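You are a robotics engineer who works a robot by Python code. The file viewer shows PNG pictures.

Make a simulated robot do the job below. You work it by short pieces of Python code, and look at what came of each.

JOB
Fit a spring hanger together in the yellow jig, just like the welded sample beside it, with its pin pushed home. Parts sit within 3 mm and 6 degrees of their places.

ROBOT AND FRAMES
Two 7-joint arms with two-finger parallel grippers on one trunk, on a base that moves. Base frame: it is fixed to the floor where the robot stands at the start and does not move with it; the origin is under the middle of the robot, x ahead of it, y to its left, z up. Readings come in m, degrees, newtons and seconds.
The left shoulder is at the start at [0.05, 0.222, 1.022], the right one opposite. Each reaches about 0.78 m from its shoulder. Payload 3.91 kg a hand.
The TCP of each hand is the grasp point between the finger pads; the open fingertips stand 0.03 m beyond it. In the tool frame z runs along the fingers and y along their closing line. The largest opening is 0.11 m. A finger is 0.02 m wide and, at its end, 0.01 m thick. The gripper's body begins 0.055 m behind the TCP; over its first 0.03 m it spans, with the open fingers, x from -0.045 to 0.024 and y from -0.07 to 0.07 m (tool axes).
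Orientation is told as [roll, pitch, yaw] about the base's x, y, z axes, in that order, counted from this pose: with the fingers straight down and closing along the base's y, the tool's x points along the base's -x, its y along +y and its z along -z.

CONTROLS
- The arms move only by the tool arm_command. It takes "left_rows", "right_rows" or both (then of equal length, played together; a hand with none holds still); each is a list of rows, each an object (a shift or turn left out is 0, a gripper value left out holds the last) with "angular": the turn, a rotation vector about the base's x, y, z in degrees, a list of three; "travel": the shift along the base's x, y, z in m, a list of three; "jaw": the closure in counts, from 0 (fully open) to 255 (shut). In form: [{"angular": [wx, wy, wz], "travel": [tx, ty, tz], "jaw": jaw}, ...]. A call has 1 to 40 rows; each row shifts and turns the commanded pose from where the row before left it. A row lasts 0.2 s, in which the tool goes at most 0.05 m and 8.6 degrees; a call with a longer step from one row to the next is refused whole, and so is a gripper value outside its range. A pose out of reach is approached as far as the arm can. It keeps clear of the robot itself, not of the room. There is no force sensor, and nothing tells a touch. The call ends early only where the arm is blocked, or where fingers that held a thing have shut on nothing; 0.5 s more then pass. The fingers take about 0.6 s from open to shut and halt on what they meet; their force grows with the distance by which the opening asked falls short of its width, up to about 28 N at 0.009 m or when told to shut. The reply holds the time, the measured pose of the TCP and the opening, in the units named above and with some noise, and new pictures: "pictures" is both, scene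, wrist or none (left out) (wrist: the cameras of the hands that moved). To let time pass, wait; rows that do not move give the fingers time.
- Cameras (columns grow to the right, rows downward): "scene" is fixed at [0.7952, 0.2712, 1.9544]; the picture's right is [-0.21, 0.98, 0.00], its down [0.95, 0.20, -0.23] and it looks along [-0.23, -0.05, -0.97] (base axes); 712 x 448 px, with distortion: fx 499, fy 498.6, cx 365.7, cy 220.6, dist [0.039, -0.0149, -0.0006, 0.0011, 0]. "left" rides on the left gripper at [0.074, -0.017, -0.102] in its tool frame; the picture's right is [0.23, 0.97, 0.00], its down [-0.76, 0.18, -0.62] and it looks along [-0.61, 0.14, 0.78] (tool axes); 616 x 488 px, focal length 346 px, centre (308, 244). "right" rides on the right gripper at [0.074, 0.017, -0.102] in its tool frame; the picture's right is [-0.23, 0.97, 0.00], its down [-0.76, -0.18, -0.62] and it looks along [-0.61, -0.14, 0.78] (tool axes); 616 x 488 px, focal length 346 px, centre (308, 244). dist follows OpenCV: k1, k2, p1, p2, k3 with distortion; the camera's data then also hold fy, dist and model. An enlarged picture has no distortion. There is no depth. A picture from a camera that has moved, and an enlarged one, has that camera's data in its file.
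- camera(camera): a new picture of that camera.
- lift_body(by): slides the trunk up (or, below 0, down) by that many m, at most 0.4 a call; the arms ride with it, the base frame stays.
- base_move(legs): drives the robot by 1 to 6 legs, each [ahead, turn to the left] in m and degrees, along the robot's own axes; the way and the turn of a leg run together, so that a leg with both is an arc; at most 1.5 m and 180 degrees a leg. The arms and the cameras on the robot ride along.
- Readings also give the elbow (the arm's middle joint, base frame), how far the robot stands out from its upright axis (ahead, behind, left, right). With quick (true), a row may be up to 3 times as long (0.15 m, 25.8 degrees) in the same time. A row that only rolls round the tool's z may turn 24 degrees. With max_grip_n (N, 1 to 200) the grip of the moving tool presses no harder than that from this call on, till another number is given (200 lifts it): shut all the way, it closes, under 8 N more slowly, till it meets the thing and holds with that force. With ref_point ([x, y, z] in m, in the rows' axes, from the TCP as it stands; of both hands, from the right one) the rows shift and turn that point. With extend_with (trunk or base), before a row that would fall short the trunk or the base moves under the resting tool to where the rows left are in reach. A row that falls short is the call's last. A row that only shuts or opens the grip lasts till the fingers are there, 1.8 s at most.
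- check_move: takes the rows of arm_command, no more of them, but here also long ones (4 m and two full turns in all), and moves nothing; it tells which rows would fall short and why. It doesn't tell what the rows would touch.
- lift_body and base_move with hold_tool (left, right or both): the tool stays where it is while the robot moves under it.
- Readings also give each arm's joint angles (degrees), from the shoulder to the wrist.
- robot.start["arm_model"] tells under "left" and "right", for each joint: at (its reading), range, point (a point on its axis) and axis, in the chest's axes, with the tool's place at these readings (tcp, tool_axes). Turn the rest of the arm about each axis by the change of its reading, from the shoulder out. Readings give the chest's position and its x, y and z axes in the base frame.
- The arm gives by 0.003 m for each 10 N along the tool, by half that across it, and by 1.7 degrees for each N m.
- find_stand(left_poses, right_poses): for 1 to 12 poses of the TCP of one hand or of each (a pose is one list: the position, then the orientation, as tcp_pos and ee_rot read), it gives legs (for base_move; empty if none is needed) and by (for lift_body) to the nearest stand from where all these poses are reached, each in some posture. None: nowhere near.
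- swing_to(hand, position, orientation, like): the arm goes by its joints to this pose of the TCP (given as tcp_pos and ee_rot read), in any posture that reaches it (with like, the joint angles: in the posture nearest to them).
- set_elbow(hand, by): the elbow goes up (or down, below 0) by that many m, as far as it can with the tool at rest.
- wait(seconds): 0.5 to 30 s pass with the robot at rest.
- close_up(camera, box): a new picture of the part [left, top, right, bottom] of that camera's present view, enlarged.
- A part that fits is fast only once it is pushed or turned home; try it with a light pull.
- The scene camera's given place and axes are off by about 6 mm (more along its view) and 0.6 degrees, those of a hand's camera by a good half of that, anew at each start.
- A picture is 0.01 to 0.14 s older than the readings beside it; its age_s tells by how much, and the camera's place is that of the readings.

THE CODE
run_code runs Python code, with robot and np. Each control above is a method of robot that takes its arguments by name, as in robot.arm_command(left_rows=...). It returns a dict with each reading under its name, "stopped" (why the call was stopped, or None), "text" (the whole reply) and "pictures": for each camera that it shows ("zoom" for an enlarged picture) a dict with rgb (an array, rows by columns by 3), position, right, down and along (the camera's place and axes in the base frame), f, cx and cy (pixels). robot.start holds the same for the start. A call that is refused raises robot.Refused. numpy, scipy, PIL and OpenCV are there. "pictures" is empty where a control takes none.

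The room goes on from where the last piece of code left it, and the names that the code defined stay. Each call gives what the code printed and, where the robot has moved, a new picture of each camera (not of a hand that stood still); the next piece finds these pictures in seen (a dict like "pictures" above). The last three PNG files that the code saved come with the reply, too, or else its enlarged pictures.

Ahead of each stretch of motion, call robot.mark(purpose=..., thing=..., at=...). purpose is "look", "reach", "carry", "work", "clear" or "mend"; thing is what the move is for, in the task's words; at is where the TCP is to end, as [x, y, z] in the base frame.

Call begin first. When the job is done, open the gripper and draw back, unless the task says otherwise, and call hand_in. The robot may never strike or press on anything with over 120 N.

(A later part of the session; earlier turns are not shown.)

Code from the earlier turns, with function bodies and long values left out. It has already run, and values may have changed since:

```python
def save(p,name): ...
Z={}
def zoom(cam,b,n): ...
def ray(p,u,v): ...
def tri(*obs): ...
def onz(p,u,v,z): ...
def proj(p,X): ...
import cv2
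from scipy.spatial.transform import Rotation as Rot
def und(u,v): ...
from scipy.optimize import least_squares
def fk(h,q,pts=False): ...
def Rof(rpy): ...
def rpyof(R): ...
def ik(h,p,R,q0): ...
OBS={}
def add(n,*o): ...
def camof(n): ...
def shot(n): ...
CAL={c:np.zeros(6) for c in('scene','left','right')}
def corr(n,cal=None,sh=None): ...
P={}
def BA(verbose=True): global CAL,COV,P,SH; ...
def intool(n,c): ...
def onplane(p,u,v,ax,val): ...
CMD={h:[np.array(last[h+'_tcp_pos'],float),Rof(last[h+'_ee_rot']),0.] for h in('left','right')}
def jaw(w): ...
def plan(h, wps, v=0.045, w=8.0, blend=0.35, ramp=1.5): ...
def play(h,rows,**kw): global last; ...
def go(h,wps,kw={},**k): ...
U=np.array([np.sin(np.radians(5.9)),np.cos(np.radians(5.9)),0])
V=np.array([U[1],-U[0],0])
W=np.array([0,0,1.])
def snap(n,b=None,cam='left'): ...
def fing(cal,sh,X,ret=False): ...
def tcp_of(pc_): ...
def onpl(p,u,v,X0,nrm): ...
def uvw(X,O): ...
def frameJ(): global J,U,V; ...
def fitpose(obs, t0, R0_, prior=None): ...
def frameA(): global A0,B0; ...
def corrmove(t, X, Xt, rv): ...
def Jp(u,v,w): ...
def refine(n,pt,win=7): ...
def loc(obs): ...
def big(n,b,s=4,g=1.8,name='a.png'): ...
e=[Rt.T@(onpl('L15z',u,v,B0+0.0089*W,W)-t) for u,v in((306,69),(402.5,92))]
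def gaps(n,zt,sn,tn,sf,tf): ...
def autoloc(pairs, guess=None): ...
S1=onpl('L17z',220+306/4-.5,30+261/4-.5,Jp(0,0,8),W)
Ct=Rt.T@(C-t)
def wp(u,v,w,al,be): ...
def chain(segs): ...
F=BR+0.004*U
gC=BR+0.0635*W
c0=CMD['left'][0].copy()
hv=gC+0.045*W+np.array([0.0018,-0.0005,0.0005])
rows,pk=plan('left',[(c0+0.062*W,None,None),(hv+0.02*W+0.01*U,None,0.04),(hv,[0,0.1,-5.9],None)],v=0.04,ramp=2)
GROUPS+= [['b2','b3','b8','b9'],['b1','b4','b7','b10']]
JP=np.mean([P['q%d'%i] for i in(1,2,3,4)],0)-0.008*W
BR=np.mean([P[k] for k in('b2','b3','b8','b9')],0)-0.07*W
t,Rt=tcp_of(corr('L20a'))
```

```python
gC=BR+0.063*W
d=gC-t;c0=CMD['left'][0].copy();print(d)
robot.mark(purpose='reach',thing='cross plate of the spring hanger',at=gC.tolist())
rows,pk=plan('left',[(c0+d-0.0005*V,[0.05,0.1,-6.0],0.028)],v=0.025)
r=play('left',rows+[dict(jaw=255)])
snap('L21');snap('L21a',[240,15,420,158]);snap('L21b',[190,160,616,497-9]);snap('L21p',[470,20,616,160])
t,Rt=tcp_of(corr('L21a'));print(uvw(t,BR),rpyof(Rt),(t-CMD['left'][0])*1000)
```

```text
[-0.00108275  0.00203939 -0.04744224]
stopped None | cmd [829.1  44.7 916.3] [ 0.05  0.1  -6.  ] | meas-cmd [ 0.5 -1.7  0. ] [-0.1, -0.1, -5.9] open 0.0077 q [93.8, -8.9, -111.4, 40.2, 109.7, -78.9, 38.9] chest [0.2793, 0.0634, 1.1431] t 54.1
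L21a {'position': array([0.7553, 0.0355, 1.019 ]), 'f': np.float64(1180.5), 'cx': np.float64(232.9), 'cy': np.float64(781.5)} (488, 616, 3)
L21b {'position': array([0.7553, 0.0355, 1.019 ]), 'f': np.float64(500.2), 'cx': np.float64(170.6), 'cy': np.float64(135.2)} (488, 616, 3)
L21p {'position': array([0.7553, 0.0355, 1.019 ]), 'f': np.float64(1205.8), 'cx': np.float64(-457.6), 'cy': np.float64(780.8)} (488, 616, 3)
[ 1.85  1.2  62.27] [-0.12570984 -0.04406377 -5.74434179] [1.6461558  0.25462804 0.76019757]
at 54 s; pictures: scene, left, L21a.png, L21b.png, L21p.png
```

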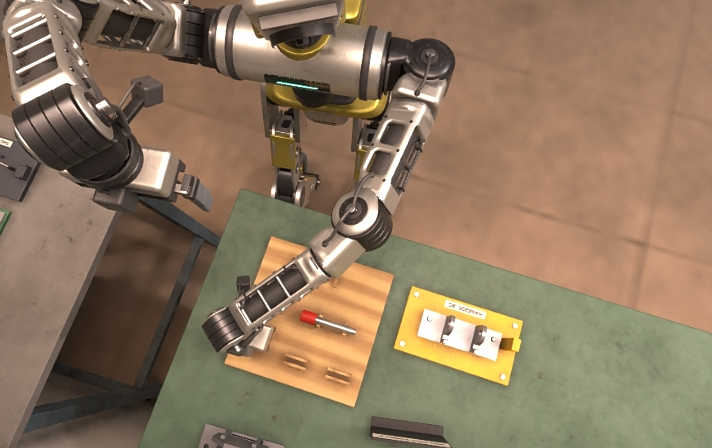

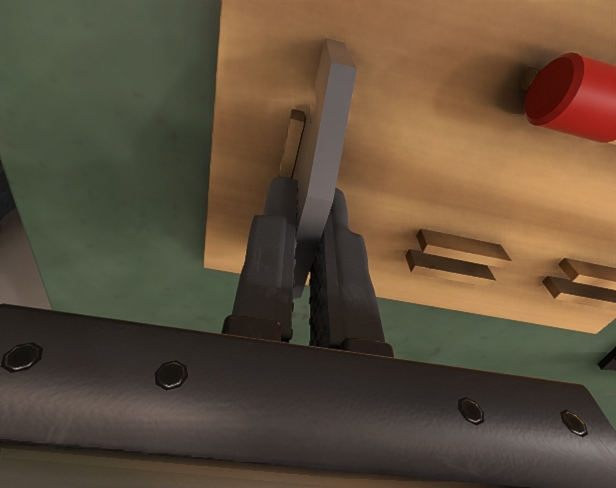

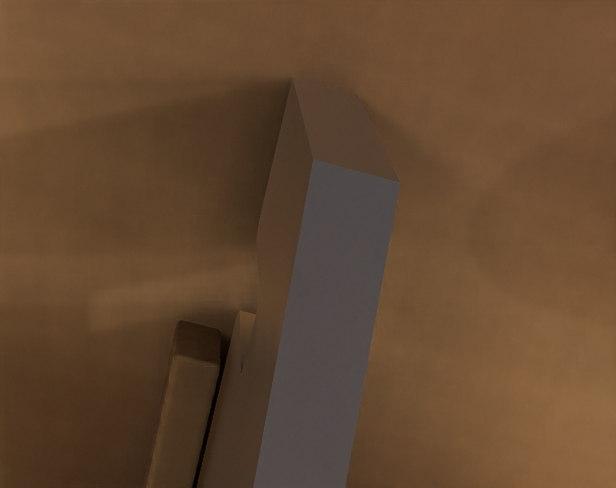

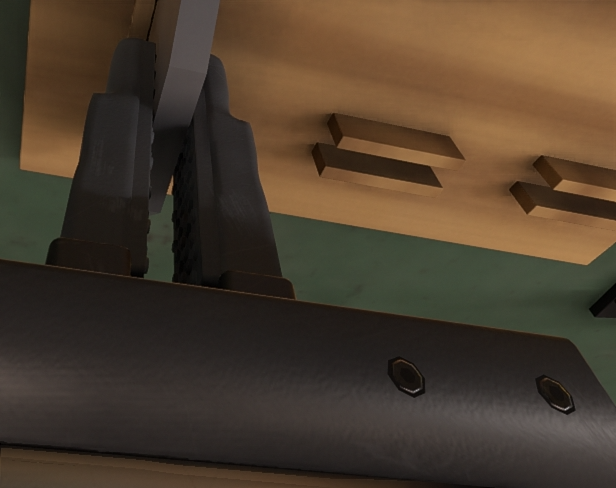

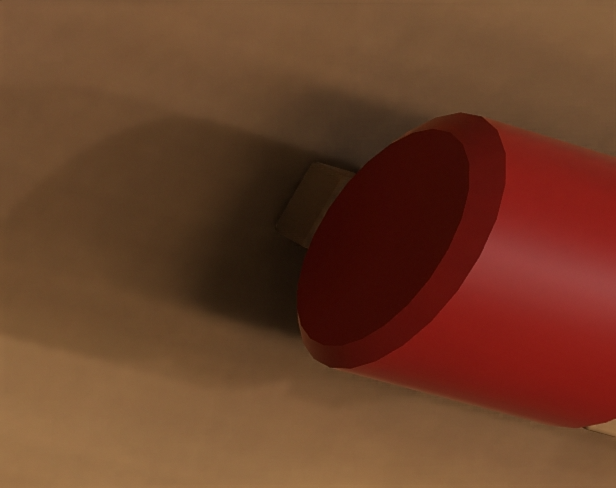

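```python
snap('L21c',[250,210,353,292])
hs=onpl('L20a',265,153,BR+0.014*W,W)
t,Rt=loc([('L21b',20,168,'tray4'),('L21b',589,265,'tray3'),('L21a',173,355,hs)])
print(uvw(t,BR),rpyof(Rt),(t-CMD['left'][0])*1000)
for u,v,z in((314,159,44),(400,182,44),(293,79,0),(356,95,0)): print(uvw(onpl('L21a',u,v,BR+z/1000*W,W),BR))
Bt=Rt.T@(BR-t);Bt[1]=0;print(Bt*1000)
Rn=Rof([0.1,-0.1,84.1])
tn=Jp(-0.2,17,67)-Rn@Bt
hv=tn-np.array([-0.0008,-0.0005,0.0003])
robot.mark(purpose='carry',thing='cross plate of the spring hanger',at=(tn-0.059*W).tolist())
c0=CMD['left'][0].copy()
m=c0*0.5+hv*0.5+0.01*V;m[2]=hv[2]+0.036
rows,pk=plan('left',[(c0+0.045*W,None,None),(m,[0,0,44],None),(hv+0.04*W+0.014*V,Rn,None),(hv,Rn,None)],v=0.034,ramp=2.5)
print(np.array([uvw(p+Rn@Bt,JP) for p in pk]).round(0))
r=play('left',rows)
snap('L22');snap('L22a',[215,15,435,189]);snap('L22b',[190,120,410,294])
t,Rt=tcp_of(corr('L22a'));print(uvw(t,JP),rpyof(Rt),(t-CMD['left'][0])*1000)
```

```text
L21c {'position': array([0.7553, 0.0355, 1.019 ]), 'f': np.float64(2058.6), 'cx': np.float64(346.7), 'cy': np.float64(202.3)} (488, 616, 3)
loc [-0.78 -0.77 -0.12 -0.01 -0.06 -0.02] res [ 1.5  1.8 -0.9  0.4 -0.3 -0.7]
[ 0.82  0.77 61.91] [-0.17638733 -0.06745507 -5.76795153] [ 1.10893927 -0.72650685  0.39471548]
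[ -3.24 -54.08  44.  ]
[  4.73 -54.09  44.  ]
[ -3.38 -53.84   0.  ]
[  4.3 -54.    0. ]
[ 0.84536536  0.         61.91048122]
[[-413.  122.   -9.]
 [-413.  122.   -2.]
 [-413.  122.   18.]
 [-399.  120.   40.]
 [-369.  113.   50.]
 [-337.  107.   61.]
 [-306.  101.   71.]
 [-275.   94.   81.]
 [-243.   88.   91.]
 [-212.   81.  100.]
 [-179.   74.  103.]
 [-147.   66.  104.]
 [-114.   58.  104.]
 [ -81.   51.  105.]
 [ -48.   43.  106.]
 [ -16.   35.  106.]
 [  -0.   27.   92.]
 [   0.   20.   73.]
 [   0.   18.   67.]]
stopped None | cmd [767.3 466.7 991.8] [ 0.1 -0.1 84.1] | meas-cmd [ 1.4  1.3 -1. ] [-0.1, 0.0, 84.4] open 0.0077 q [115.0, 55.2, -121.5, 77.7, 105.9, -83.0, 100.1] chest [0.2789, 0.0623, 1.1421] t 58.1
L22a {'position': array([0.7758, 0.3925, 1.0934]), 'f': np.float64(968.6), 'cx': np.float64(260.4), 'cy': np.float64(641.6)} (488, 616, 3)
L22b {'position': array([0.7758, 0.3925, 1.0934]), 'f': np.float64(968.6), 'cx': np.float64(330.4), 'cy': np.float64(347.6)} (488, 616, 3)
[  2.38  16.5  128.39] [ 2.67067762e-02 -1.34851141e-01  8.42199912e+01] [-1.21629337  1.39557978 -0.22236372]
at 58 s; pictures: scene, left, L21c.png, L22a.png, L22b.png
```

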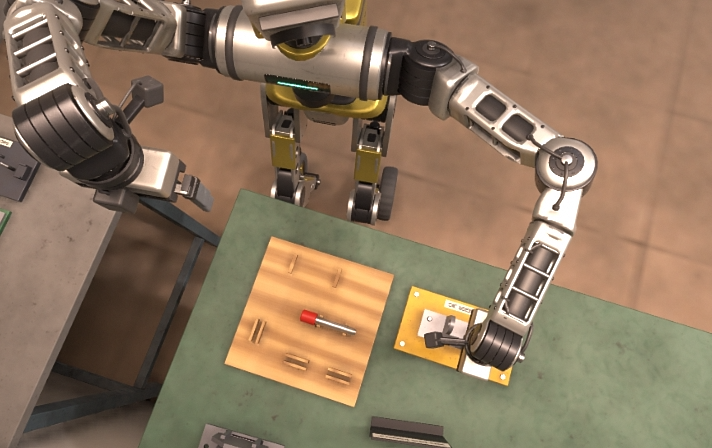

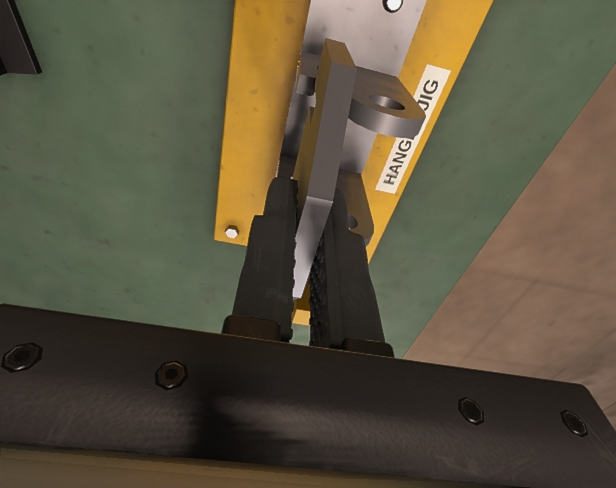

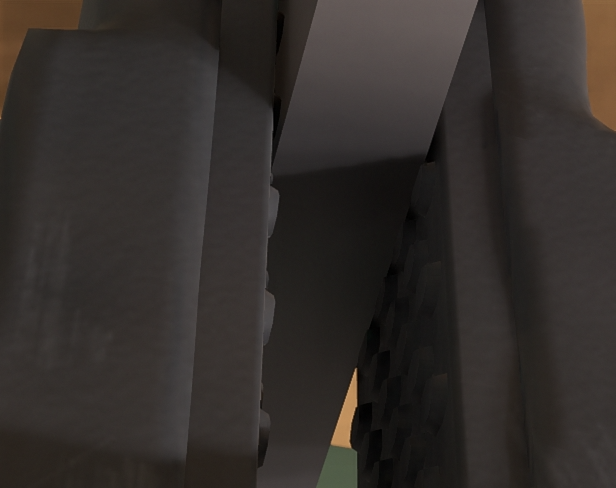

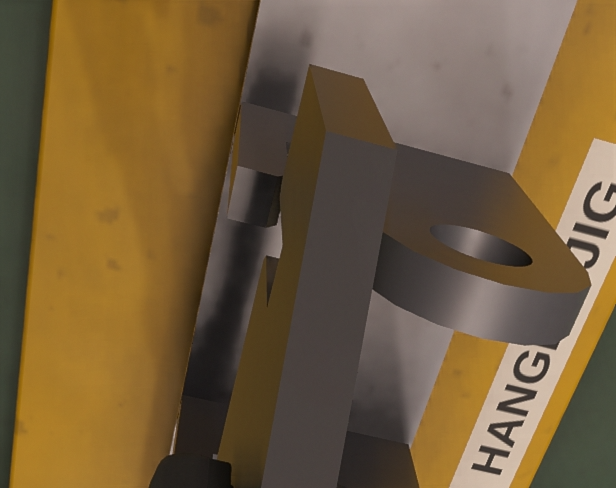

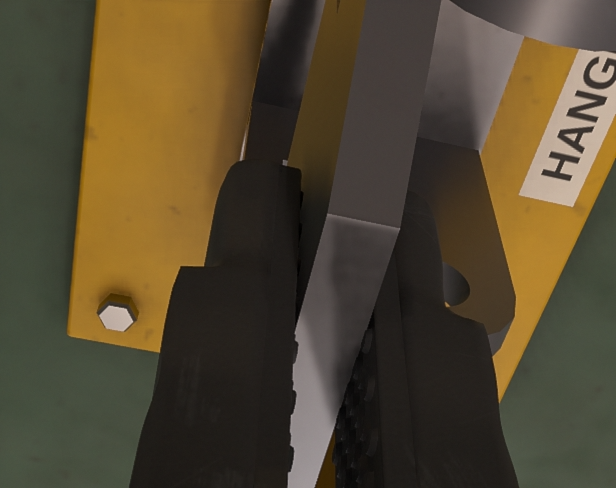

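```python
snap('L22c',[360,0,480,95]);snap('L22d',[270,50,373,132]);snap('L22e',[250,250,353,332])
```

```text
L22c {'position': array([0.7758, 0.3925, 1.0934]), 'f': np.float64(1775.7), 'cx': np.float64(-266.9), 'cy': np.float64(1252.5)} (488, 616, 3)
L22d {'position': array([0.7758, 0.3925, 1.0934]), 'f': np.float64(2058.6), 'cx': np.float64(227.7), 'cy': np.float64(1154.5)} (488, 616, 3)
L22e {'position': array([0.7758, 0.3925, 1.0934]), 'f': np.float64(2058.6), 'cx': np.float64(346.7), 'cy': np.float64(-35.7)} (488, 616, 3)
at 58 s; pictures: L22c.png, L22d.png, L22e.png
```

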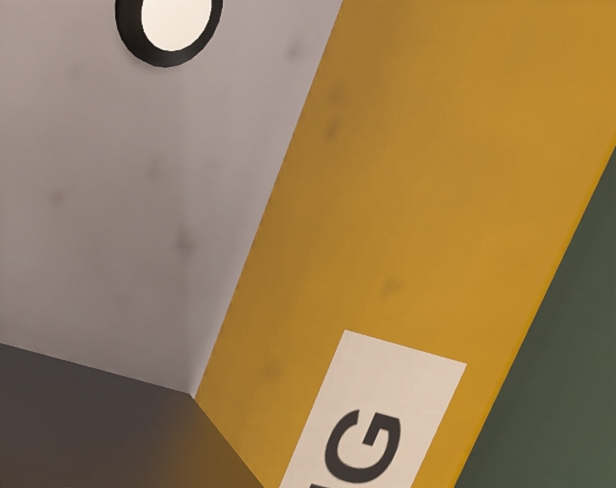

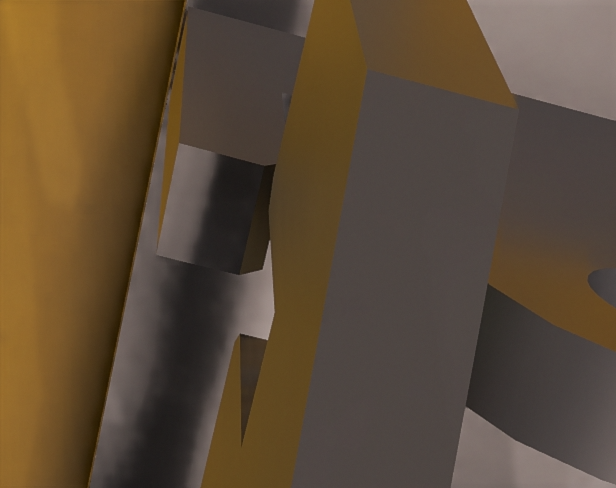

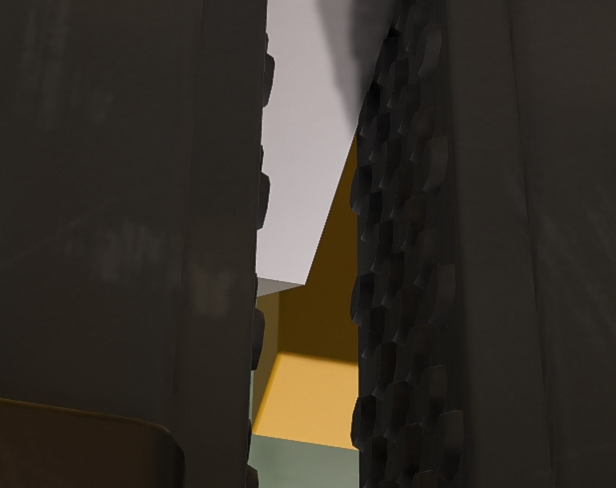

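```python
t,Rt=loc([('L22c',345.5,330,'lab2'),('L22c',466.5,364,'lab1'),('L22b',518.5,195,'lab3'),('L22b',573,207,'lab4'),('L22b',116.5,318,'bolt3')])
print(uvw(t,JP),rpyof(Rt),(t-CMD['left'][0])*1000)
print('horn',[uvw(onpl('L22d',u,v,Jp(0,0,60),W),JP) for u,v in((180,143),(265,166),(240,274),(157,254))])
print('foot',uvw(onpl('L22d',188,7,Jp(0,0,8),W),JP),uvw(onpl('L22c',191,394,Jp(0,0,8),W),JP),uvw(onpl('L22b',479,151,Jp(0,0,8),W),JP))
RJ=np.array([V,U,W]).T
ob=[('L22a',310,64,(4,-54,0)),('L22a',363,78,(-4,-54,0)),('L22d',368,68,(4,-54,44)),('L22d',518,108,(-4,-54,44)),('L22b',328,213,(4,-22,70)),('L22b',400,228,(-4,-22,70)),('L22e',305,285,(-4,22,70))]
tb,Rbg,x=fitpose(ob,t+Rt@Bt,RJ,prior=[1,1,1,.4,.3,.3]);print(uvw(tb,JP),x,Rt.T@(tb-t)*1000)
print('chamfer',uvw(onpl('L22d',240,334,tb,W),tb))
```

```text
loc [-0.79 -1.08 -0.06  0.03 -0.   -0.03] res [ 0.1 -0.3 -0.6 -0.   0.4  0.7  0.5  0.4  0.  -0.6]
[  1.66  17.49 127.73] [-1.65125097e-03 -1.15193634e-01  8.42460350e+01] [-0.30886779  0.57897398 -0.88301987]
horn [array([-36.3 ,  28.43,  60.  ]), array([-36.24,  21.93,  60.  ]), array([-28.35,  21.92,  60.  ]), array([-28.29,  28.42,  60.  ])]
foot [-36.13  28.55   8.  ] [-36.27 -28.55   8.  ] [ 27.86 -28.62   8.  ]
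res [-0.6 -0.5  0.1  0.3 -0.2  0.1  0.6  0.1 -0.5 -0.1 -0.3 -0.3  0.1 -0.
 -0.  -0.   0.3  0.4 -0.   0.6] sd [0.13 0.08 0.1  0.09 0.11 0.07]
[ 0.89 17.45 66.08] [-0.0486185  -0.04882906  0.2654867   0.17157837 -0.00089775  0.16751223] [8.98288869e-01 4.34704331e-02 6.16448863e+01]
chamfer [-26.71   3.89   0.  ]
at 58 s; pictures: none, as the robot has not moved
```

```python
Bt=Rt.T@(tb-t)
p,R=corrmove(t,tb,Jp(-0.2,15.75,61),-0.15*V-0.17*W)
robot.mark(purpose='work',thing='cross plate of the spring hanger',at=Jp(0.6,15.8,69.6).tolist())
r=go('left',[(p,R,None),(p-0.012*W,None,None)],v=0.006,ramp=1)
lag=r['left_tcp_pos'][2]-CMD['left'][0][2]
if lag<0.003:
    r=go('left',[(p-0.034*W,None,None)],v=0.007,ramp=1);lag=r['left_tcp_pos'][2]-CMD['left'][0][2]
    if lag<0.003:
        r=go('left',[(p-0.057*W,None,None)],v=0.007,ramp=1)
snap('L23');snap('L23a',[235,15,505,229])
t,Rt=tcp_of(corr('L23a'));print(uvw(t+Rt@Bt,JP),rpyof(Rt),(t-CMD['left'][0])*1000)
```

```text
stopped None | cmd [765.6 466.  974.7] [1.000e-01 5.000e-02 8.393e+01] | meas-cmd [-0.3  1.3 -1.4] [-0.1, 0.0, 84.4] open 0.0077 q [113.2, 55.8, -121.7, 78.9, 105.0, -80.9, 100.8] chest [0.2788, 0.0623, 1.1421] t 59.3
stopped None | cmd [765.6 466.  952.7] [1.000e-01 5.000e-02 8.393e+01] | meas-cmd [ 0.7  1.  -1. ] [-0.1, -0.1, 84.4] open 0.0077 q [110.5, 55.6, -121.7, 78.7, 104.2, -78.3, 100.9] chest [0.2788, 0.0624, 1.1421] t 60.5
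stopped None | cmd [765.6 466.  929.7] [1.000e-01 5.000e-02 8.393e+01] | meas-cmd [0.2 1.3 3.1] [-0.2, -0.1, 84.3] open 0.0077 q [107.8, 55.8, -121.6, 78.8, 103.2, -75.6, 101.1] chest [0.2787, 0.0627, 1.1427] t 61.8
L23a {'position': array([0.7745, 0.3905, 1.0344]), 'f': np.float64(788.8), 'cx': np.float64(166.6), 'cy': np.float64(522.2)} (488, 616, 3)
[-0.56 16.05  7.64] [-0.24810354 -0.11850385 84.27900591] [-0.33047793  0.0545955   2.75932506]
at 62 s; pictures: scene, left, L23a.png
```

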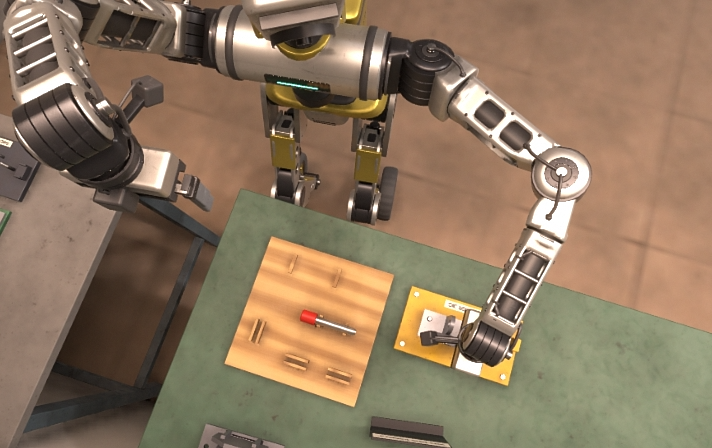

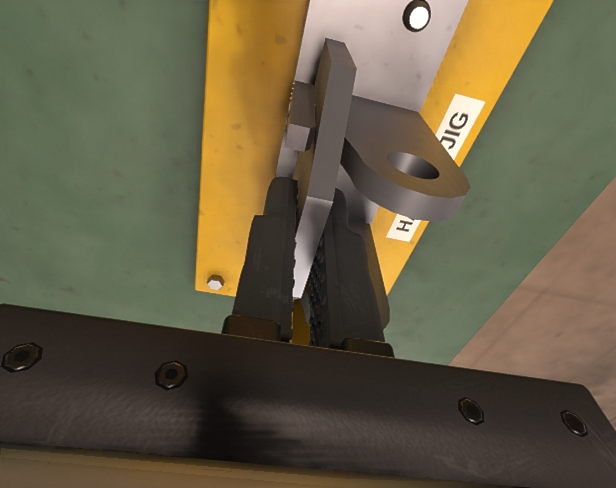

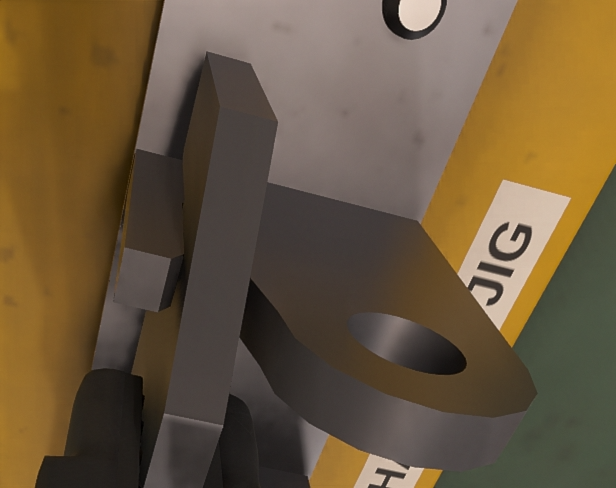

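```python
snap('L23h',[362,125,465,207]);snap('L23b',[180,180,440,386]);zoom('scene',[270,285,389,360],'Spin')
```

```text
L23h {'position': array([0.7745, 0.3905, 1.0344]), 'f': np.float64(2058.6), 'cx': np.float64(-319.9), 'cy': np.float64(708.2)} (488, 616, 3)
L23b {'position': array([0.7745, 0.3905, 1.0344]), 'f': np.float64(819.5), 'cx': np.float64(303.3), 'cy': np.float64(151.6)} (488, 616, 3)
Spin {'position': array([0.7952, 0.2712, 1.9544]), 'f': np.float64(2988.9), 'cx': np.float64(572.5), 'cy': np.float64(-385.3)} (449, 712, 3)
at 62 s; pictures: L23h.png, L23b.png, Spin.png
```

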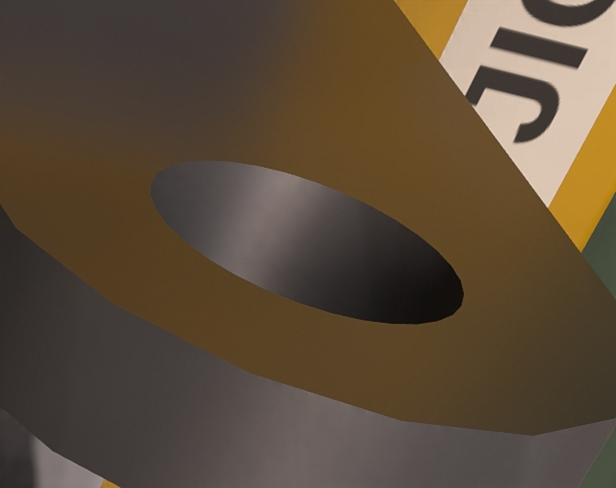

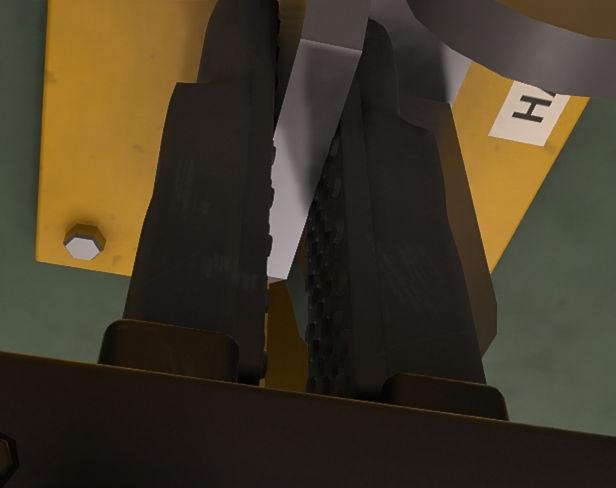

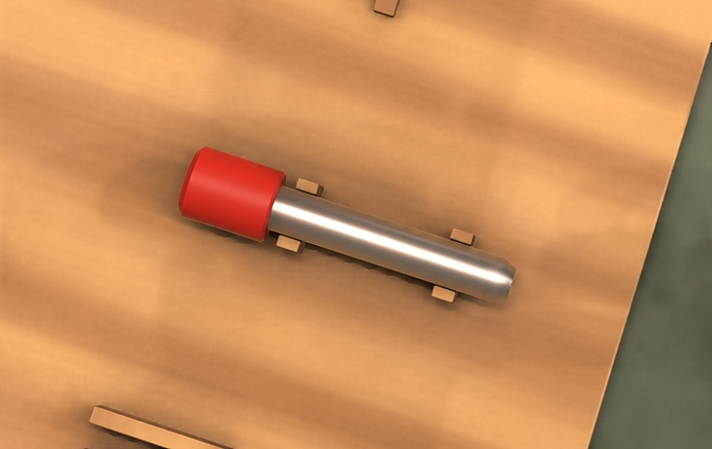

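```python
t,Rt=loc([('L23a',503,180,'lab2'),('L23a',571,198,'lab1'),('L23b',488,134.5,'lab3'),('L23b',544,146.5,'lab4'),('L23b',83.5,248,'bolt3')])
print('bridge bottom',uvw(t+Rt@Bt,JP),rpyof(Rt),(t-CMD['left'][0])*1000)
print([uvw(onpl('L23a',u,v,Jp(0,0,z),W),JP) for u,v,z in((207,51,8),(250,63,8),(220,107,52),(278,122,52),(165,413,78),(223,425,78),(126,247,60),(114,300,60))])
pts=np.array([uvw(onpl('L23h',u,v,Jp(-36.25,0,0),U),JP)[1:] for u,v in((150,192),(165,169),(210,160),(290,173),(370,204),(440,254),(464,295),(452,315),(412,324),(340,315),(260,288),(185,240))])
s=least_squares(lambda x:np.linalg.norm(pts-x[:2],axis=1)-x[2],[-10,70,8]);print('hole',s.x,s.fun.round(2));HOLE=s.x
def redhull(n,thr=1.9):
    im=np.asarray(Z[n]['rgb']).astype(float);im=cv2.GaussianBlur(im,(0,0),0.8)
    m=((im[...,0]>thr*im[...,1]+3)&(im[...,1]<im[...,2]*1.35+3)).astype(np.uint8)
    m=cv2.morphologyEx(m,cv2.MORPH_OPEN,np.ones((5,5),np.uint8))
    c=max(cv2.findContours(m,cv2.RETR_EXTERNAL,cv2.CHAIN_APPROX_NONE)[0],key=cv2.contourArea)[:,0]
    h=cv2.convexHull(c);H,Wd=m.shape
    return np.array([p for p in c[::12] if cv2.pointPolygonTest(h,(float(p[0]),float(p[1])),True)<1.5 and 2<p[0]<Wd-3 and 2<p[1]<H-3],float)
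ang=np.linspace(0,2*np.pi,90,endpoint=False)
def rings(c,a,prof):
    e1=np.cross(a,[0.3,0.1,1]);e1/=np.linalg.norm(e1);e2=np.cross(a,e1)
    return np.concatenate([c+(a*s+r*(np.outer(np.cos(ang),e1)+np.outer(np.sin(ang),e2)))/1000 for s,r in prof])
from scipy.spatial import ConvexHull
def sd(cam,X,pts):
    h=ConvexHull(proj(cam,X));return (pts@h.equations[:,:2].T+h.equations[:,2]).max(1)
HP={n:redhull(n) for n in('L2p','L6p','L7p','L20p','L21p','Spin')};CC={n:corr(n) for n in list(HP)+['L14p','L15p']}
SP={'L15p':np.array([(317,391),(315.5,410),(325,424),(338,428.5),(355,424),(369,414),(395,378),(450,293),(520,186),(385,269),(440,169)]),'Spin':np.array([(360,205.5),(420,226),(500,255),(515,267),(507,297),(490,300),(400,270),(340,249)])}
c00=np.array([0.778,0.16,0.878])
def f(x):
    c=c00+x[:3]/1000;a=U+x[3]*V/57.3+x[4]*W/57.3;a=a/np.linalg.norm(a)
    X=rings(c,a,[(0,x[5]-1),(-1,x[5]),(-x[6]+2,x[5]),(-x[6],x[5]-2)]);Y=rings(c,a,[(0,x[7]),(x[8]-x[9],x[7]),(x[8],x[10])])
    return np.concatenate([sd(CC[n],X,HP[n]) for n in HP]+[sd(CC[n],Y,SP[n]) for n in SP])
s=least_squares(f,[0,0,0,0,0,13,34,8,90,6,5],loss='soft_l1');print(s.x.round(2),np.std(s.fun),s.fun[-19:].round(1));PIN=s.x;PC=c00+s.x[:3]/1000;print(PC,P['tray3'][2])
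```

```text
loc [ 0.04  0.29 -0.23 -0.02  0.01  0.05] res [ 0.4 -0.4 -0.7 -0.   0.7  1.4 -0.2  0.2 -0.2 -0.9]
bridge bottom [-0.46 15.91  8.02] [-0.20453297 -0.12520724 84.24690808] [-0.40959436  0.15035522  3.14117127]
[array([-54.54,  20.  ,   8.  ]), array([-54.55,  12.13,   8.  ]), array([-54.46,  19.9 ,  52.  ]), array([-54.53,  11.89,  52.  ]), array([-22.64,  19.63,  78.  ]), array([-22.66,  11.74,  78.  ]), array([-36.3 ,  28.45,  60.  ]), array([-28.47,  28.58,  60.  ])]
hole [-10.28595256  69.95970208   8.40197566] [ 0.01 -0.09 -0.02  0.05  0.13 -0.11 -0.03 -0.01 -0.03  0.01  0.15 -0.07]
[ 2.850e+00  1.670e+00 -9.300e-01  6.000e-02 -1.470e+00  1.172e+01
  3.049e+01  7.840e+00  8.940e+01  5.480e+00  5.190e+00] 8.770638914182191 [-0.2 -0.1  0.5 -0.5 -0.5 -0.6 -0.  -3.8 -7.9  6.1 11.9  4.   3.1  0.4
  0.5 -0.1  0.2 -0.3 -1.6]
[0.78085285 0.16166787 0.87706603] 0.8549894025162534
at 62 s; pictures: none, as the robot has not moved
```

```python
HP={'L2p':np.array([(267,328),(245,372),(221,417),(222,429),(240,447),(275,457),(296,451),(322,410),(348,366)]),
'L7p':np.array([(94,200),(114,300),(135,408),(160,434),(240,451),(310,436),(333,410),(326,310),(319,215),(110,177)]),
'L20p':np.array([(222,90),(200,97),(160,122),(110,198),(93,262),(99,302),(118,319),(220,346),(325,373),(350,127),(455,161)]),
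'L21p':np.array([(465,113),(425,123),(370,158),(315,235),(297,305),(304,348),(332,367),(450,397),(570,427),(560,141)]),
'Spin':np.array([(205,147),(245,159),(283,172),(262,241),(220,228),(182,214),(179,203),(192,158)])}
CC={n:corr(n) for n in list(HP)+['L14p','L15p']}
s=least_squares(f,[0,0,0,0,0,13,34,8,90,6,5],loss='soft_l1');print(s.x.round(2),np.std(s.fun),s.fun.round(1));PIN=s.x;PC=c00+s.x[:3]/1000;print(PC,P['tray3'][2])
```

```text
[ 3.24  2.51 -2.61 -0.31 -1.1  12.93 32.96  8.1  89.64  5.15  4.25] 1.6401416028907654 [-0.8 -4.2 -3.1 -1.1 -0.1 -0.7  0.4  1.6  1.2  0.8  0.5  0.8  0.9 -2.5
 -0.4 -0.8  0.1  0.8  0.7 -0.5 -0.7  2.1  0.4  1.   1.9  0.3  0.1 -0.3
 -0.5 -1.   1.2 -0.3  1.2 -1.7 -0.6  1.2 -1.6 -1.4  0.1  0.3 -1.6 -0.9
 -1.4  0.5 -0.  -1.8 -2.1 -0.7 -2.6 -0.4 -0.1  0.2  0.1  0.3  1.4 -1.3
 -4.   2.   6.4  3.6  2.3 -1.  -0.2  0.5  0.1 -1.  -2.7]
[0.78123936 0.16251198 0.87538758] 0.8549894025162534
at 62 s; pictures: none, as the robot has not moved
```

```python
Rp=Rot.from_rotvec(np.radians(20*V)).as_matrix()@Rof([0.1,0.0,83.95])
gP=PC-0.02*U-0.014*Rp[:,2];print(gP,rpyof(Rp))
c0=CMD['left'][0].copy();hv=gP-0.038*Rp[:,2]+np.array([0.0006,0,0])
rows,pk=plan('left',[(c0+0.07*W,None,None),(c0*0.6+hv*0.4+0.07*W,Rot.from_rotvec(np.radians(8*V)).as_matrix()@CMD['left'][1],0.04),(hv-0.015*Rp[:,2],Rp,0.05),(hv,Rp,None)],v=0.04,ramp=2)
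ck=robot.check_move(left_rows=rows)['text'];print(ck);print(np.array([uvw(p,JP) for p in pk]).round(0))
assert 'every row' in ck
robot.mark(purpose='clear',thing='cross plate of the spring hanger',at=Jp(0,16,135).tolist())
play('left',[dict(travel=[0,0,0.002],jaw=int(jaw(0.026))),dict()])
robot.mark(purpose='reach',thing='pin of the spring hanger',at=gP.tolist())
rows,pk=plan('left',[(c0+0.072*W,None,None),(c0*0.6+hv*0.4+0.07*W,Rot.from_rotvec(np.radians(8*V)).as_matrix()@CMD['left'][1],0.04),(hv-0.015*Rp[:,2],Rp,0.05),(hv,Rp,None)],v=0.04,ramp=2)
r=play('left',rows)
snap('L24');snap('L24a',[200,90,430,272]);zoom('scene',[402,298,521,373],'Sj7')
t,Rt=tcp_of(corr('L24a'));print(uvw(t,PC),rpyof(Rt),(t-CMD['left'][0])*1000)
```

```text
[0.77871948 0.13785204 0.88854323] [  0.15786644 -19.99991971  83.93979663]
every row is in reach
[[   0.   16.   67.]
 [   0.   16.   77.]
 [   0.   16.  106.]
 [ -12.   18.  134.]
 [ -49.   23.  136.]
 [ -89.   29.  135.]
 [-128.   34.  134.]
 [-167.   39.  125.]
 [-205.   45.  114.]
 [-243.   50.  104.]
 [-281.   55.   93.]
 [-319.   60.   82.]
 [-337.   63.   68.]
 [-338.   64.   61.]]
stopped None | cmd [765.6 466.  931.7] [1.000e-01 5.000e-02 8.393e+01] | meas-cmd [-0.9  1.1  0.2] [0.1, 0.0, 84.2] open 0.026 q [107.7, 55.6, -121.6, 78.6, 103.4, -75.8, 101.0] chest [0.2788, 0.0627, 1.1425] t 62.5
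stopped None | cmd [778.1 124.9 924.3] [  0.16 -20.    83.94] | meas-cmd [-1.3 -0.5 -1. ] [0.2, -19.7, 84.1] open 0.0493 q [103.0, 0.8, -119.5, 69.6, 102.3, -84.6, 145.8] chest [0.279, 0.0626, 1.1428] t 65.5
L24a {'position': array([0.7821, 0.0184, 0.9943]), 'f': np.float64(926.5), 'cx': np.float64(289.3), 'cy': np.float64(412.7)} (488, 616, 3)
Sj7 {'position': array([0.7952, 0.2712, 1.9544]), 'f': np.float64(2989.0), 'cx': np.float64(-215.1), 'cy': np.float64(-461.9)} (449, 712, 3)
[-39.09  -1.97  48.1 ] [  0.18876134 -19.82175772  84.1519572 ] [-2.78081874 -1.08846334 -0.76127339]
at 65 s; pictures: scene, left, L24a.png, Sj7.png
```

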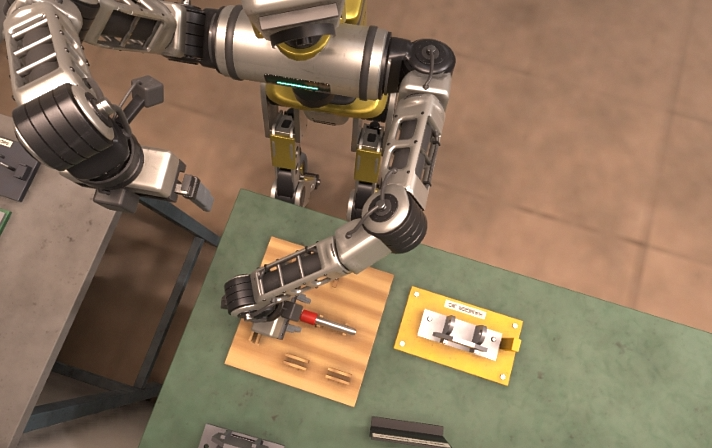

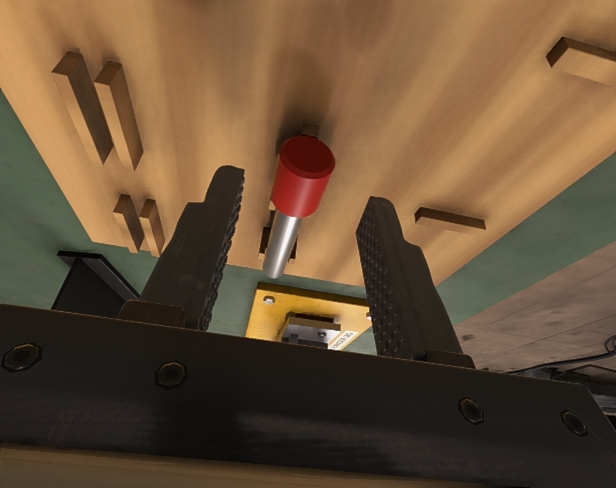

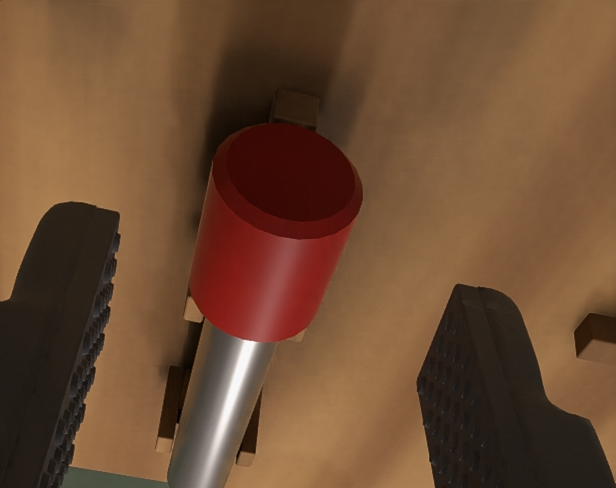

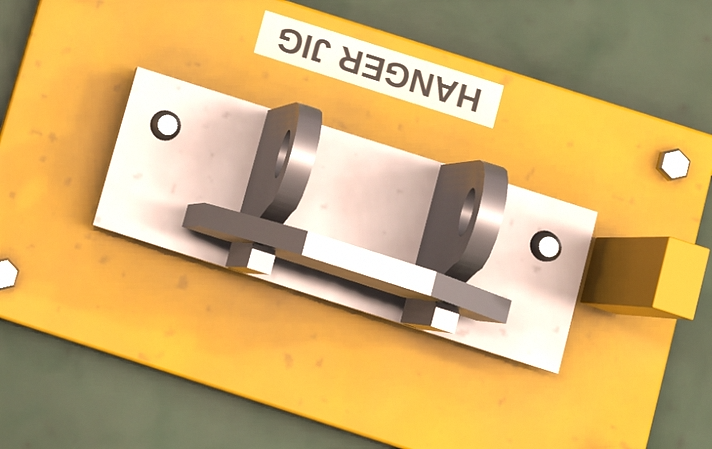

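```python
snap('L24b',[240,245,370,348]);snap('L24c',[40,170,200,297]);snap('L24d',[250,125,370,220])
```

```text
L24b {'position': array([0.7821, 0.0184, 0.9943]), 'f': np.float64(1638.9), 'cx': np.float64(322.2), 'cy': np.float64(-4.7)} (488, 616, 3)
L24c {'position': array([0.7821, 0.0184, 0.9943]), 'f': np.float64(1329.2), 'cx': np.float64(1030.4), 'cy': np.float64(284.3)} (488, 616, 3)
L24d {'position': array([0.7821, 0.0184, 0.9943]), 'f': np.float64(1775.7), 'cx': np.float64(297.7), 'cy': np.float64(611.0)} (488, 616, 3)
at 65 s; pictures: L24b.png, L24c.png, L24d.png
```

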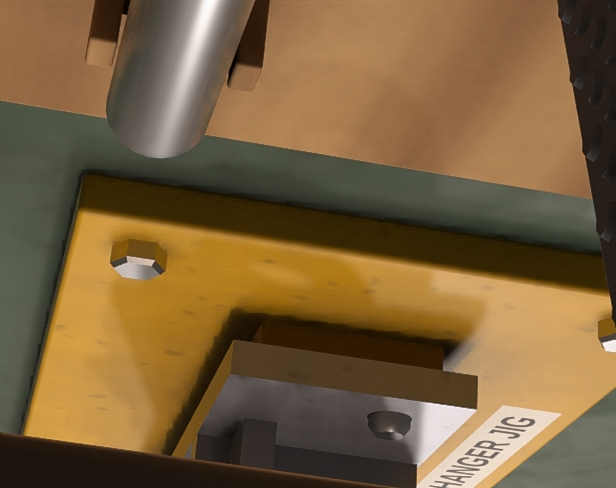

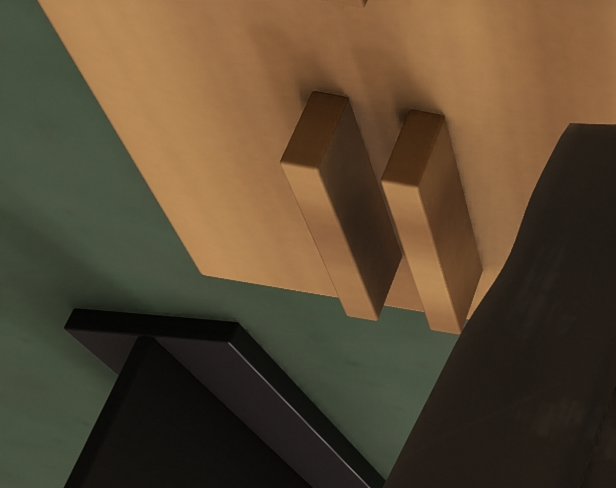

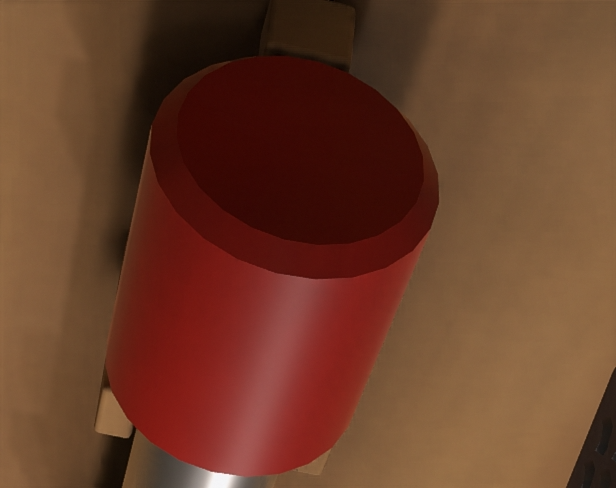

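```python
add('q1',('L24b',477.5,408.5));add('q4',('L24b',230.5,374));add('lab2',('L24b',502,404.5));add('lab1',('L24b',560.5,413));add('bolt2',('L24b',138,272));add('tray3',('L24c',201,275),('L15a',57.5,460),('L21b',589,265))
add('hs2',('L24c',280,162));add('hs1',('L24c',418,186));add('tray2',('L15',604,286.5));add('tray4',('L21b',20,168))
add('hs1',('L21b',550,184));add('hs2',('L21b',522,215))
BA(False);frameJ();JP=np.mean([P['q%d'%i] for i in(1,2,3,4)],0)-0.008*W;print(fing(CAL,0,0,True)[0])
HP['L24d']=np.array([(275,56),(190,78),(152,125),(128,245),(106,360),(122,415),(180,461),(255,476),(325,455),(348,428),(392,325),(438,205),(425,145),(350,75)])
SP['L24b']=np.array([(129,10),(118,60),(107,115),(118,143),(158,158),(195,145),(222,92),(248,20)])
CC={n:corr(n) for n in list(HP)+list(SP)}
def f2(x):
    r=f(x);return np.r_[r,x[4]/0.05,x[3]/0.1]
s=least_squares(f2,PIN,loss='soft_l1');print(s.x.round(2),np.std(s.fun),s.fun.round(1));PIN=s.x;PC=c00+s.x[:3]/1000;print(PC,P['tray3'][2])
t,Rt=tcp_of(corr('L24a'));print(uvw(t,PC),rpyof(Rt),(t-CMD['left'][0])*1000)
```

```text
scene [ 3.92  3.2  -4.51 -0.08 -0.05  0.17] +- [1.72 1.77 1.77 0.09 0.09 0.05]
left [ 1.27 -5.21  4.5  -0.4   0.18 -0.17] +- [0.15 1.04 1.21 0.05 0.05 0.05]
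right [ 3.83  2.65 -1.8  -0.09 -0.08 -0.39] +- [1.22 1.66 1.43 0.12 0.11 0.08]
bad bolt1 ('Ljig', 141, 107) [0.2 2.1]
bad tray3 ('L24c', 201, 275) [2.1 0.1]
bad tray3 ('L21b', 589, 265) [-5.6  0.3]
bad hr1 ('L2c', 534, 56) [ 0.3 -3.4]
bad hs1 ('L21b', 550, 184) [ 8.  -4.6]
cost 178.250097559415 388
J [749.28717128 467.85119004 860.28764998] ang 5.8994128506275185
[27.43336898  9.8379069   0.82238483]
[ 3.160e+00  2.430e+00 -4.920e+00 -3.000e-02 -4.000e-02  1.298e+01
  3.259e+01  7.980e+00  8.912e+01  5.190e+00  4.800e+00] 3.18974497706533 [ -0.9  -4.4  -3.8  -0.5   0.7   0.2   1.    1.5   0.5  -1.3  -0.8   0.5
   2.3  -0.6   1.9   0.1   0.6   1.7   0.2  -1.7   0.4   4.1   3.7   4.2
   4.9   2.1   0.9  -0.7  -2.4  -2.9   7.4  -1.8  -4.  -10.5 -12.5 -10.5
  -6.6  -7.7  -2.8   8.3  -1.8  -1.3  -1.8   0.6   0.2  -1.   -1.2   0.1
   1.1  -1.    0.3  -0.5  -0.3   2.4   0.5  -0.7   1.5   1.1   1.8   0.4
  -0.4   0.6  -0.9   0.3   0.3  -0.4  -0.6  -0.9   0.5  -1.5  -3.4   3.1
   7.    4.3   3.3   0.4   0.7  -0.5  -0.6  -1.2  -2.6   0.4  -0.8  -0.1
   2.7  -0.4  -1.    1.    0.2  -0.7  -0.3]
[0.78116381 0.1624332  0.8730765 ] 0.8523852841179099
[-38.51  -0.42  50.92] [  0.24075569 -19.86932264  84.11952684] [-1.26376108 -0.74620439 -0.25374325]
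at 65 s; pictures: none, as the robot has not moved
```

```python
for k in('hs1','hs2'): OBS[k]=[o for o in OBS[k] if o[0]!='L21b']
BA(False);frameJ();JP=np.mean([P['q%d'%i] for i in(1,2,3,4)],0)-0.008*W;ft=fing(CAL,0,0,True)[0];print(ft)
HP.pop('L21p');SP.pop('L15p');CC={n:corr(n) for n in list(HP)+list(SP)}
s=least_squares(f2,PIN,loss='soft_l1');print(s.x.round(2),np.std(s.fun));PIN=s.x;PC=c00+s.x[:3]/1000;print(PC,P['tray3'][2])
t,Rt=tcp_of(corr('L24a'));print(uvw(t,PC),rpyof(Rt),(t-CMD['left'][0])*1000)
gP=PC-0.0195*U-(ft[0]-10)/1000*Rp[:,2];d=gP-t;print(d)
assert abs(d[0]-0.002)<0.002 and -0.038<d[2]<-0.03
robot.mark(purpose='reach',thing='pin of the spring hanger',at=gP.tolist())
rows,pk=plan('left',[(CMD['left'][0]+d,None,0.042)],v=0.02)
r=play('left',rows+[dict(jaw=255)])
snap('L25');snap('L25a',[225,150,405,293]);snap('L25b',[215,255,345,358]);zoom('scene',[270,285,389,360],'Spin2')
t,Rt=tcp_of(corr('L25a'));print(uvw(t,PC),rpyof(Rt),(t-CMD['left'][0])*1000)
```

```text
scene [ 4.19  3.24 -3.53 -0.08 -0.06  0.21] +- [1.71 1.77 1.78 0.09 0.09 0.05]
left [ 1.28 -5.32  5.02 -0.39  0.16 -0.13] +- [0.15 1.04 1.21 0.05 0.05 0.05]
right [ 4.22  2.5  -1.59 -0.08 -0.11 -0.38] +- [1.23 1.65 1.43 0.12 0.11 0.08]
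bad bolt1 ('Ljig', 141, 107) [0.2 2.1]
bad hr1 ('L2c', 534, 56) [ 0.3 -3.2]
cost 138.6915767045646 384
J [749.33996527 467.68691506 860.07198686] ang 5.932968625199962
[27.56110906  9.80843828  0.68189505]
[ 3.060e+00  2.450e+00 -4.890e+00 -1.400e-01 -1.000e-02  1.287e+01
  3.289e+01  7.970e+00  9.118e+01  7.880e+00  3.790e+00] 1.7787863379502378
[0.78105589 0.16244947 0.87310528] 0.852199901461154
[-38.52  -0.59  50.82] [  0.23590486 -19.8788848   84.11030559] [-1.56352957 -0.7216604  -0.32381176]
[ 0.00196633  0.01288088 -0.03432036]
stopped None | cmd [780.  137.8 889.9] [  0.16 -20.    83.94] | meas-cmd [ 0.7  0.6 -0.1] [0.4, -20.2, 84.1] open 0.025 q [100.1, 1.3, -122.6, 69.0, 100.7, -81.1, 145.5] chest [0.279, 0.0627, 1.1425] t 67.1
L25a {'position': array([0.7858, 0.0332, 0.9596]), 'f': np.float64(1180.5), 'cx': np.float64(284.1), 'cy': np.float64(320.8)} (488, 616, 3)
L25b {'position': array([0.7858, 0.0332, 0.9596]), 'f': np.float64(1638.9), 'cx': np.float64(440.7), 'cy': np.float64(-52.1)} (488, 616, 3)
Spin2 {'position': array([0.7952, 0.2712, 1.9544]), 'f': np.float64(2988.9), 'cx': np.float64(572.5), 'cy': np.float64(-385.3)} (449, 712, 3)
[-23.39   0.23  16.49] [  0.22113216 -20.26095221  84.20633142] [-1.15036339  1.36348861 -0.33092322]
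at 67 s; pictures: scene, left, L25a.png, L25b.png, Spin2.png
```

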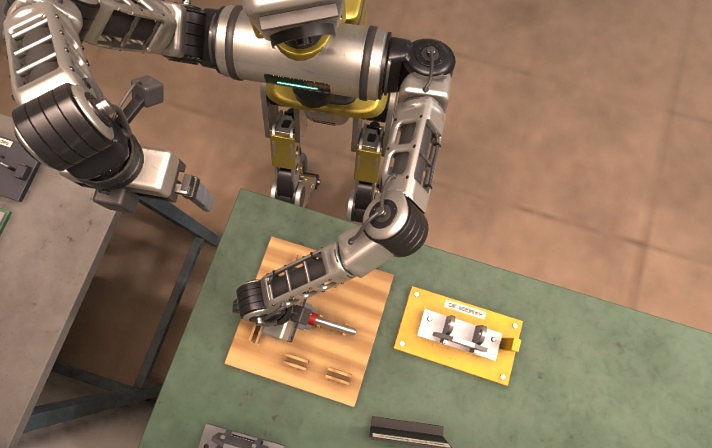

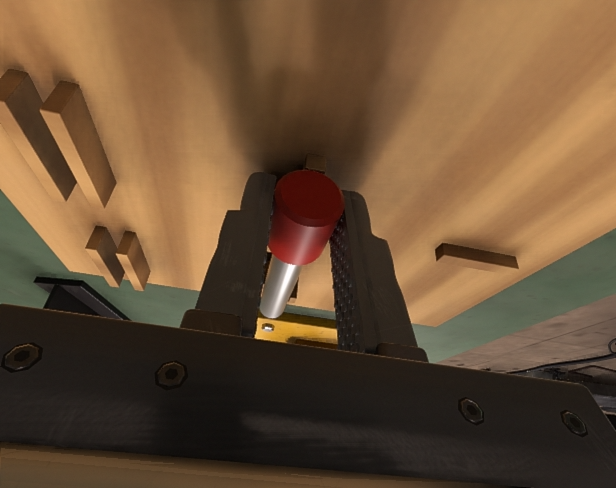

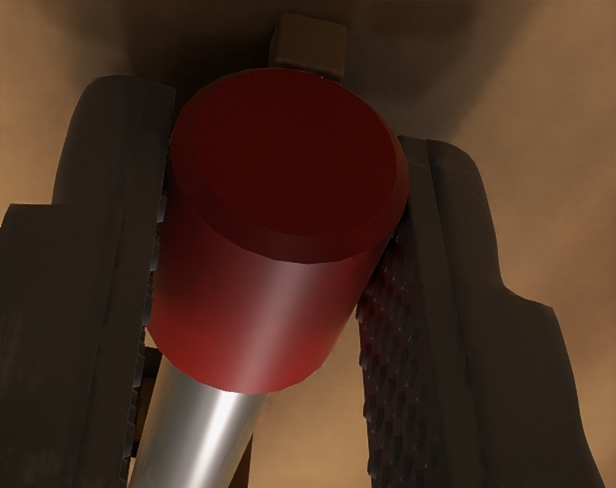

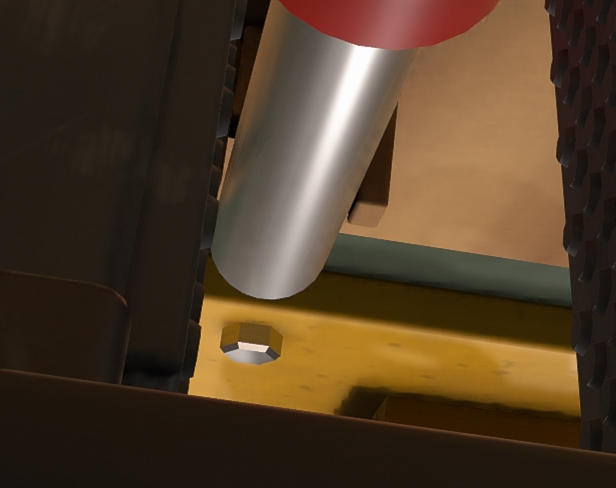

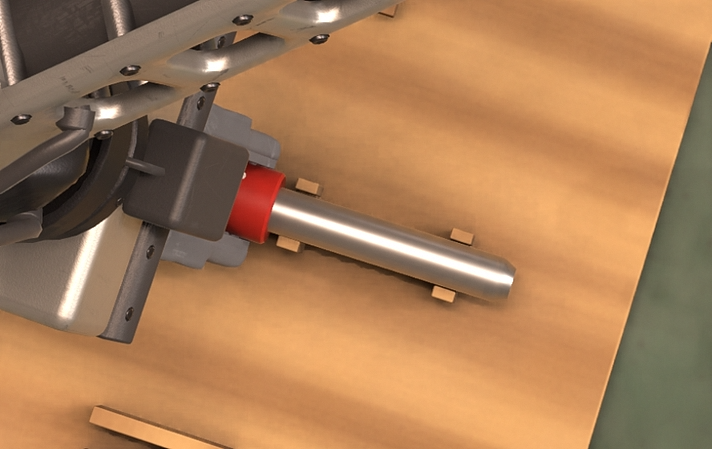

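```python
t,Rt=loc([('L25b',251,356,'bolt2'),('L25',434,326,'tray2'),('L25',68,270,'tray3'),('L25a',268,65,onpl('L24d',260,56,PC-0.013*W,W))])
print(uvw(t,PC),rpyof(Rt),(t-CMD['left'][0])*1000)
Pt=Rt.T@(PC-t);At=Rt.T@U;print(Pt*1000,At)
tn=Jp(-135.75,-10.3,70)-Rt@Pt
hv=tn-np.array([-0.0006,0.0002,-0.0003])
robot.mark(purpose='carry',thing='pin of the spring hanger',at=tn.tolist())
c0=CMD['left'][0].copy()
r=go('left',[(c0+0.03*W,None,None),(hv-0.04*U,None,None),(hv,None,None)],v=0.028,ramp=2.5)
snap('L26');snap('L26a',[225,150,405,293]);snap('L26b',[215,255,345,358]);zoom('scene',[380,288,499,363],'Sj8')
t,Rt=tcp_of(corr('L26a'));print(uvw(t+Rt@Pt,JP),rpyof(Rt),(t-CMD['left'][0])*1000)
```

```text
loc [ 0.16 -0.4  -0.35 -0.   -0.13  0.1 ] res [-1.6 -0.2  1.5  0.4  1.3  0.4  0.5 -0.1]
[-23.86   0.46  16.35] [  0.24864229 -20.27234037  84.03393859] [-0.97000128  0.87194103 -0.47456147]
[-16.71623746   0.37201302  23.6071682 ] [-9.38056153e-01 -9.26028692e-04  3.46482030e-01]
stopped None | cmd [723.8 309.4 946.9] [  0.16 -20.    83.94] | meas-cmd [-0.1 -1.4 -0.3] [0.2, -19.9, 84.1] open 0.025 q [113.9, 35.6, -125.2, 102.4, 93.2, -82.5, 143.3] chest [0.2791, 0.0628, 1.1428] t 69.7
L26a {'position': array([0.7295, 0.2039, 1.0178]), 'f': np.float64(1180.5), 'cx': np.float64(284.1), 'cy': np.float64(320.8)} (488, 616, 3)
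L26b {'position': array([0.7295, 0.2039, 1.0178]), 'f': np.float64(1638.9), 'cx': np.float64(440.7), 'cy': np.float64(-52.1)} (488, 616, 3)
Sj8 {'position': array([0.7952, 0.2712, 1.9544]), 'f': np.float64(2992.3), 'cx': np.float64(-84.8), 'cy': np.float64(-403.4)} (449, 712, 3)
[-135.96  -10.71   70.56] [  0.1855744  -19.97918648  84.11897444] [-1.01137876  0.11582717  0.3846158 ]
at 70 s; pictures: scene, left, L26a.png, L26b.png, Sj8.png
```

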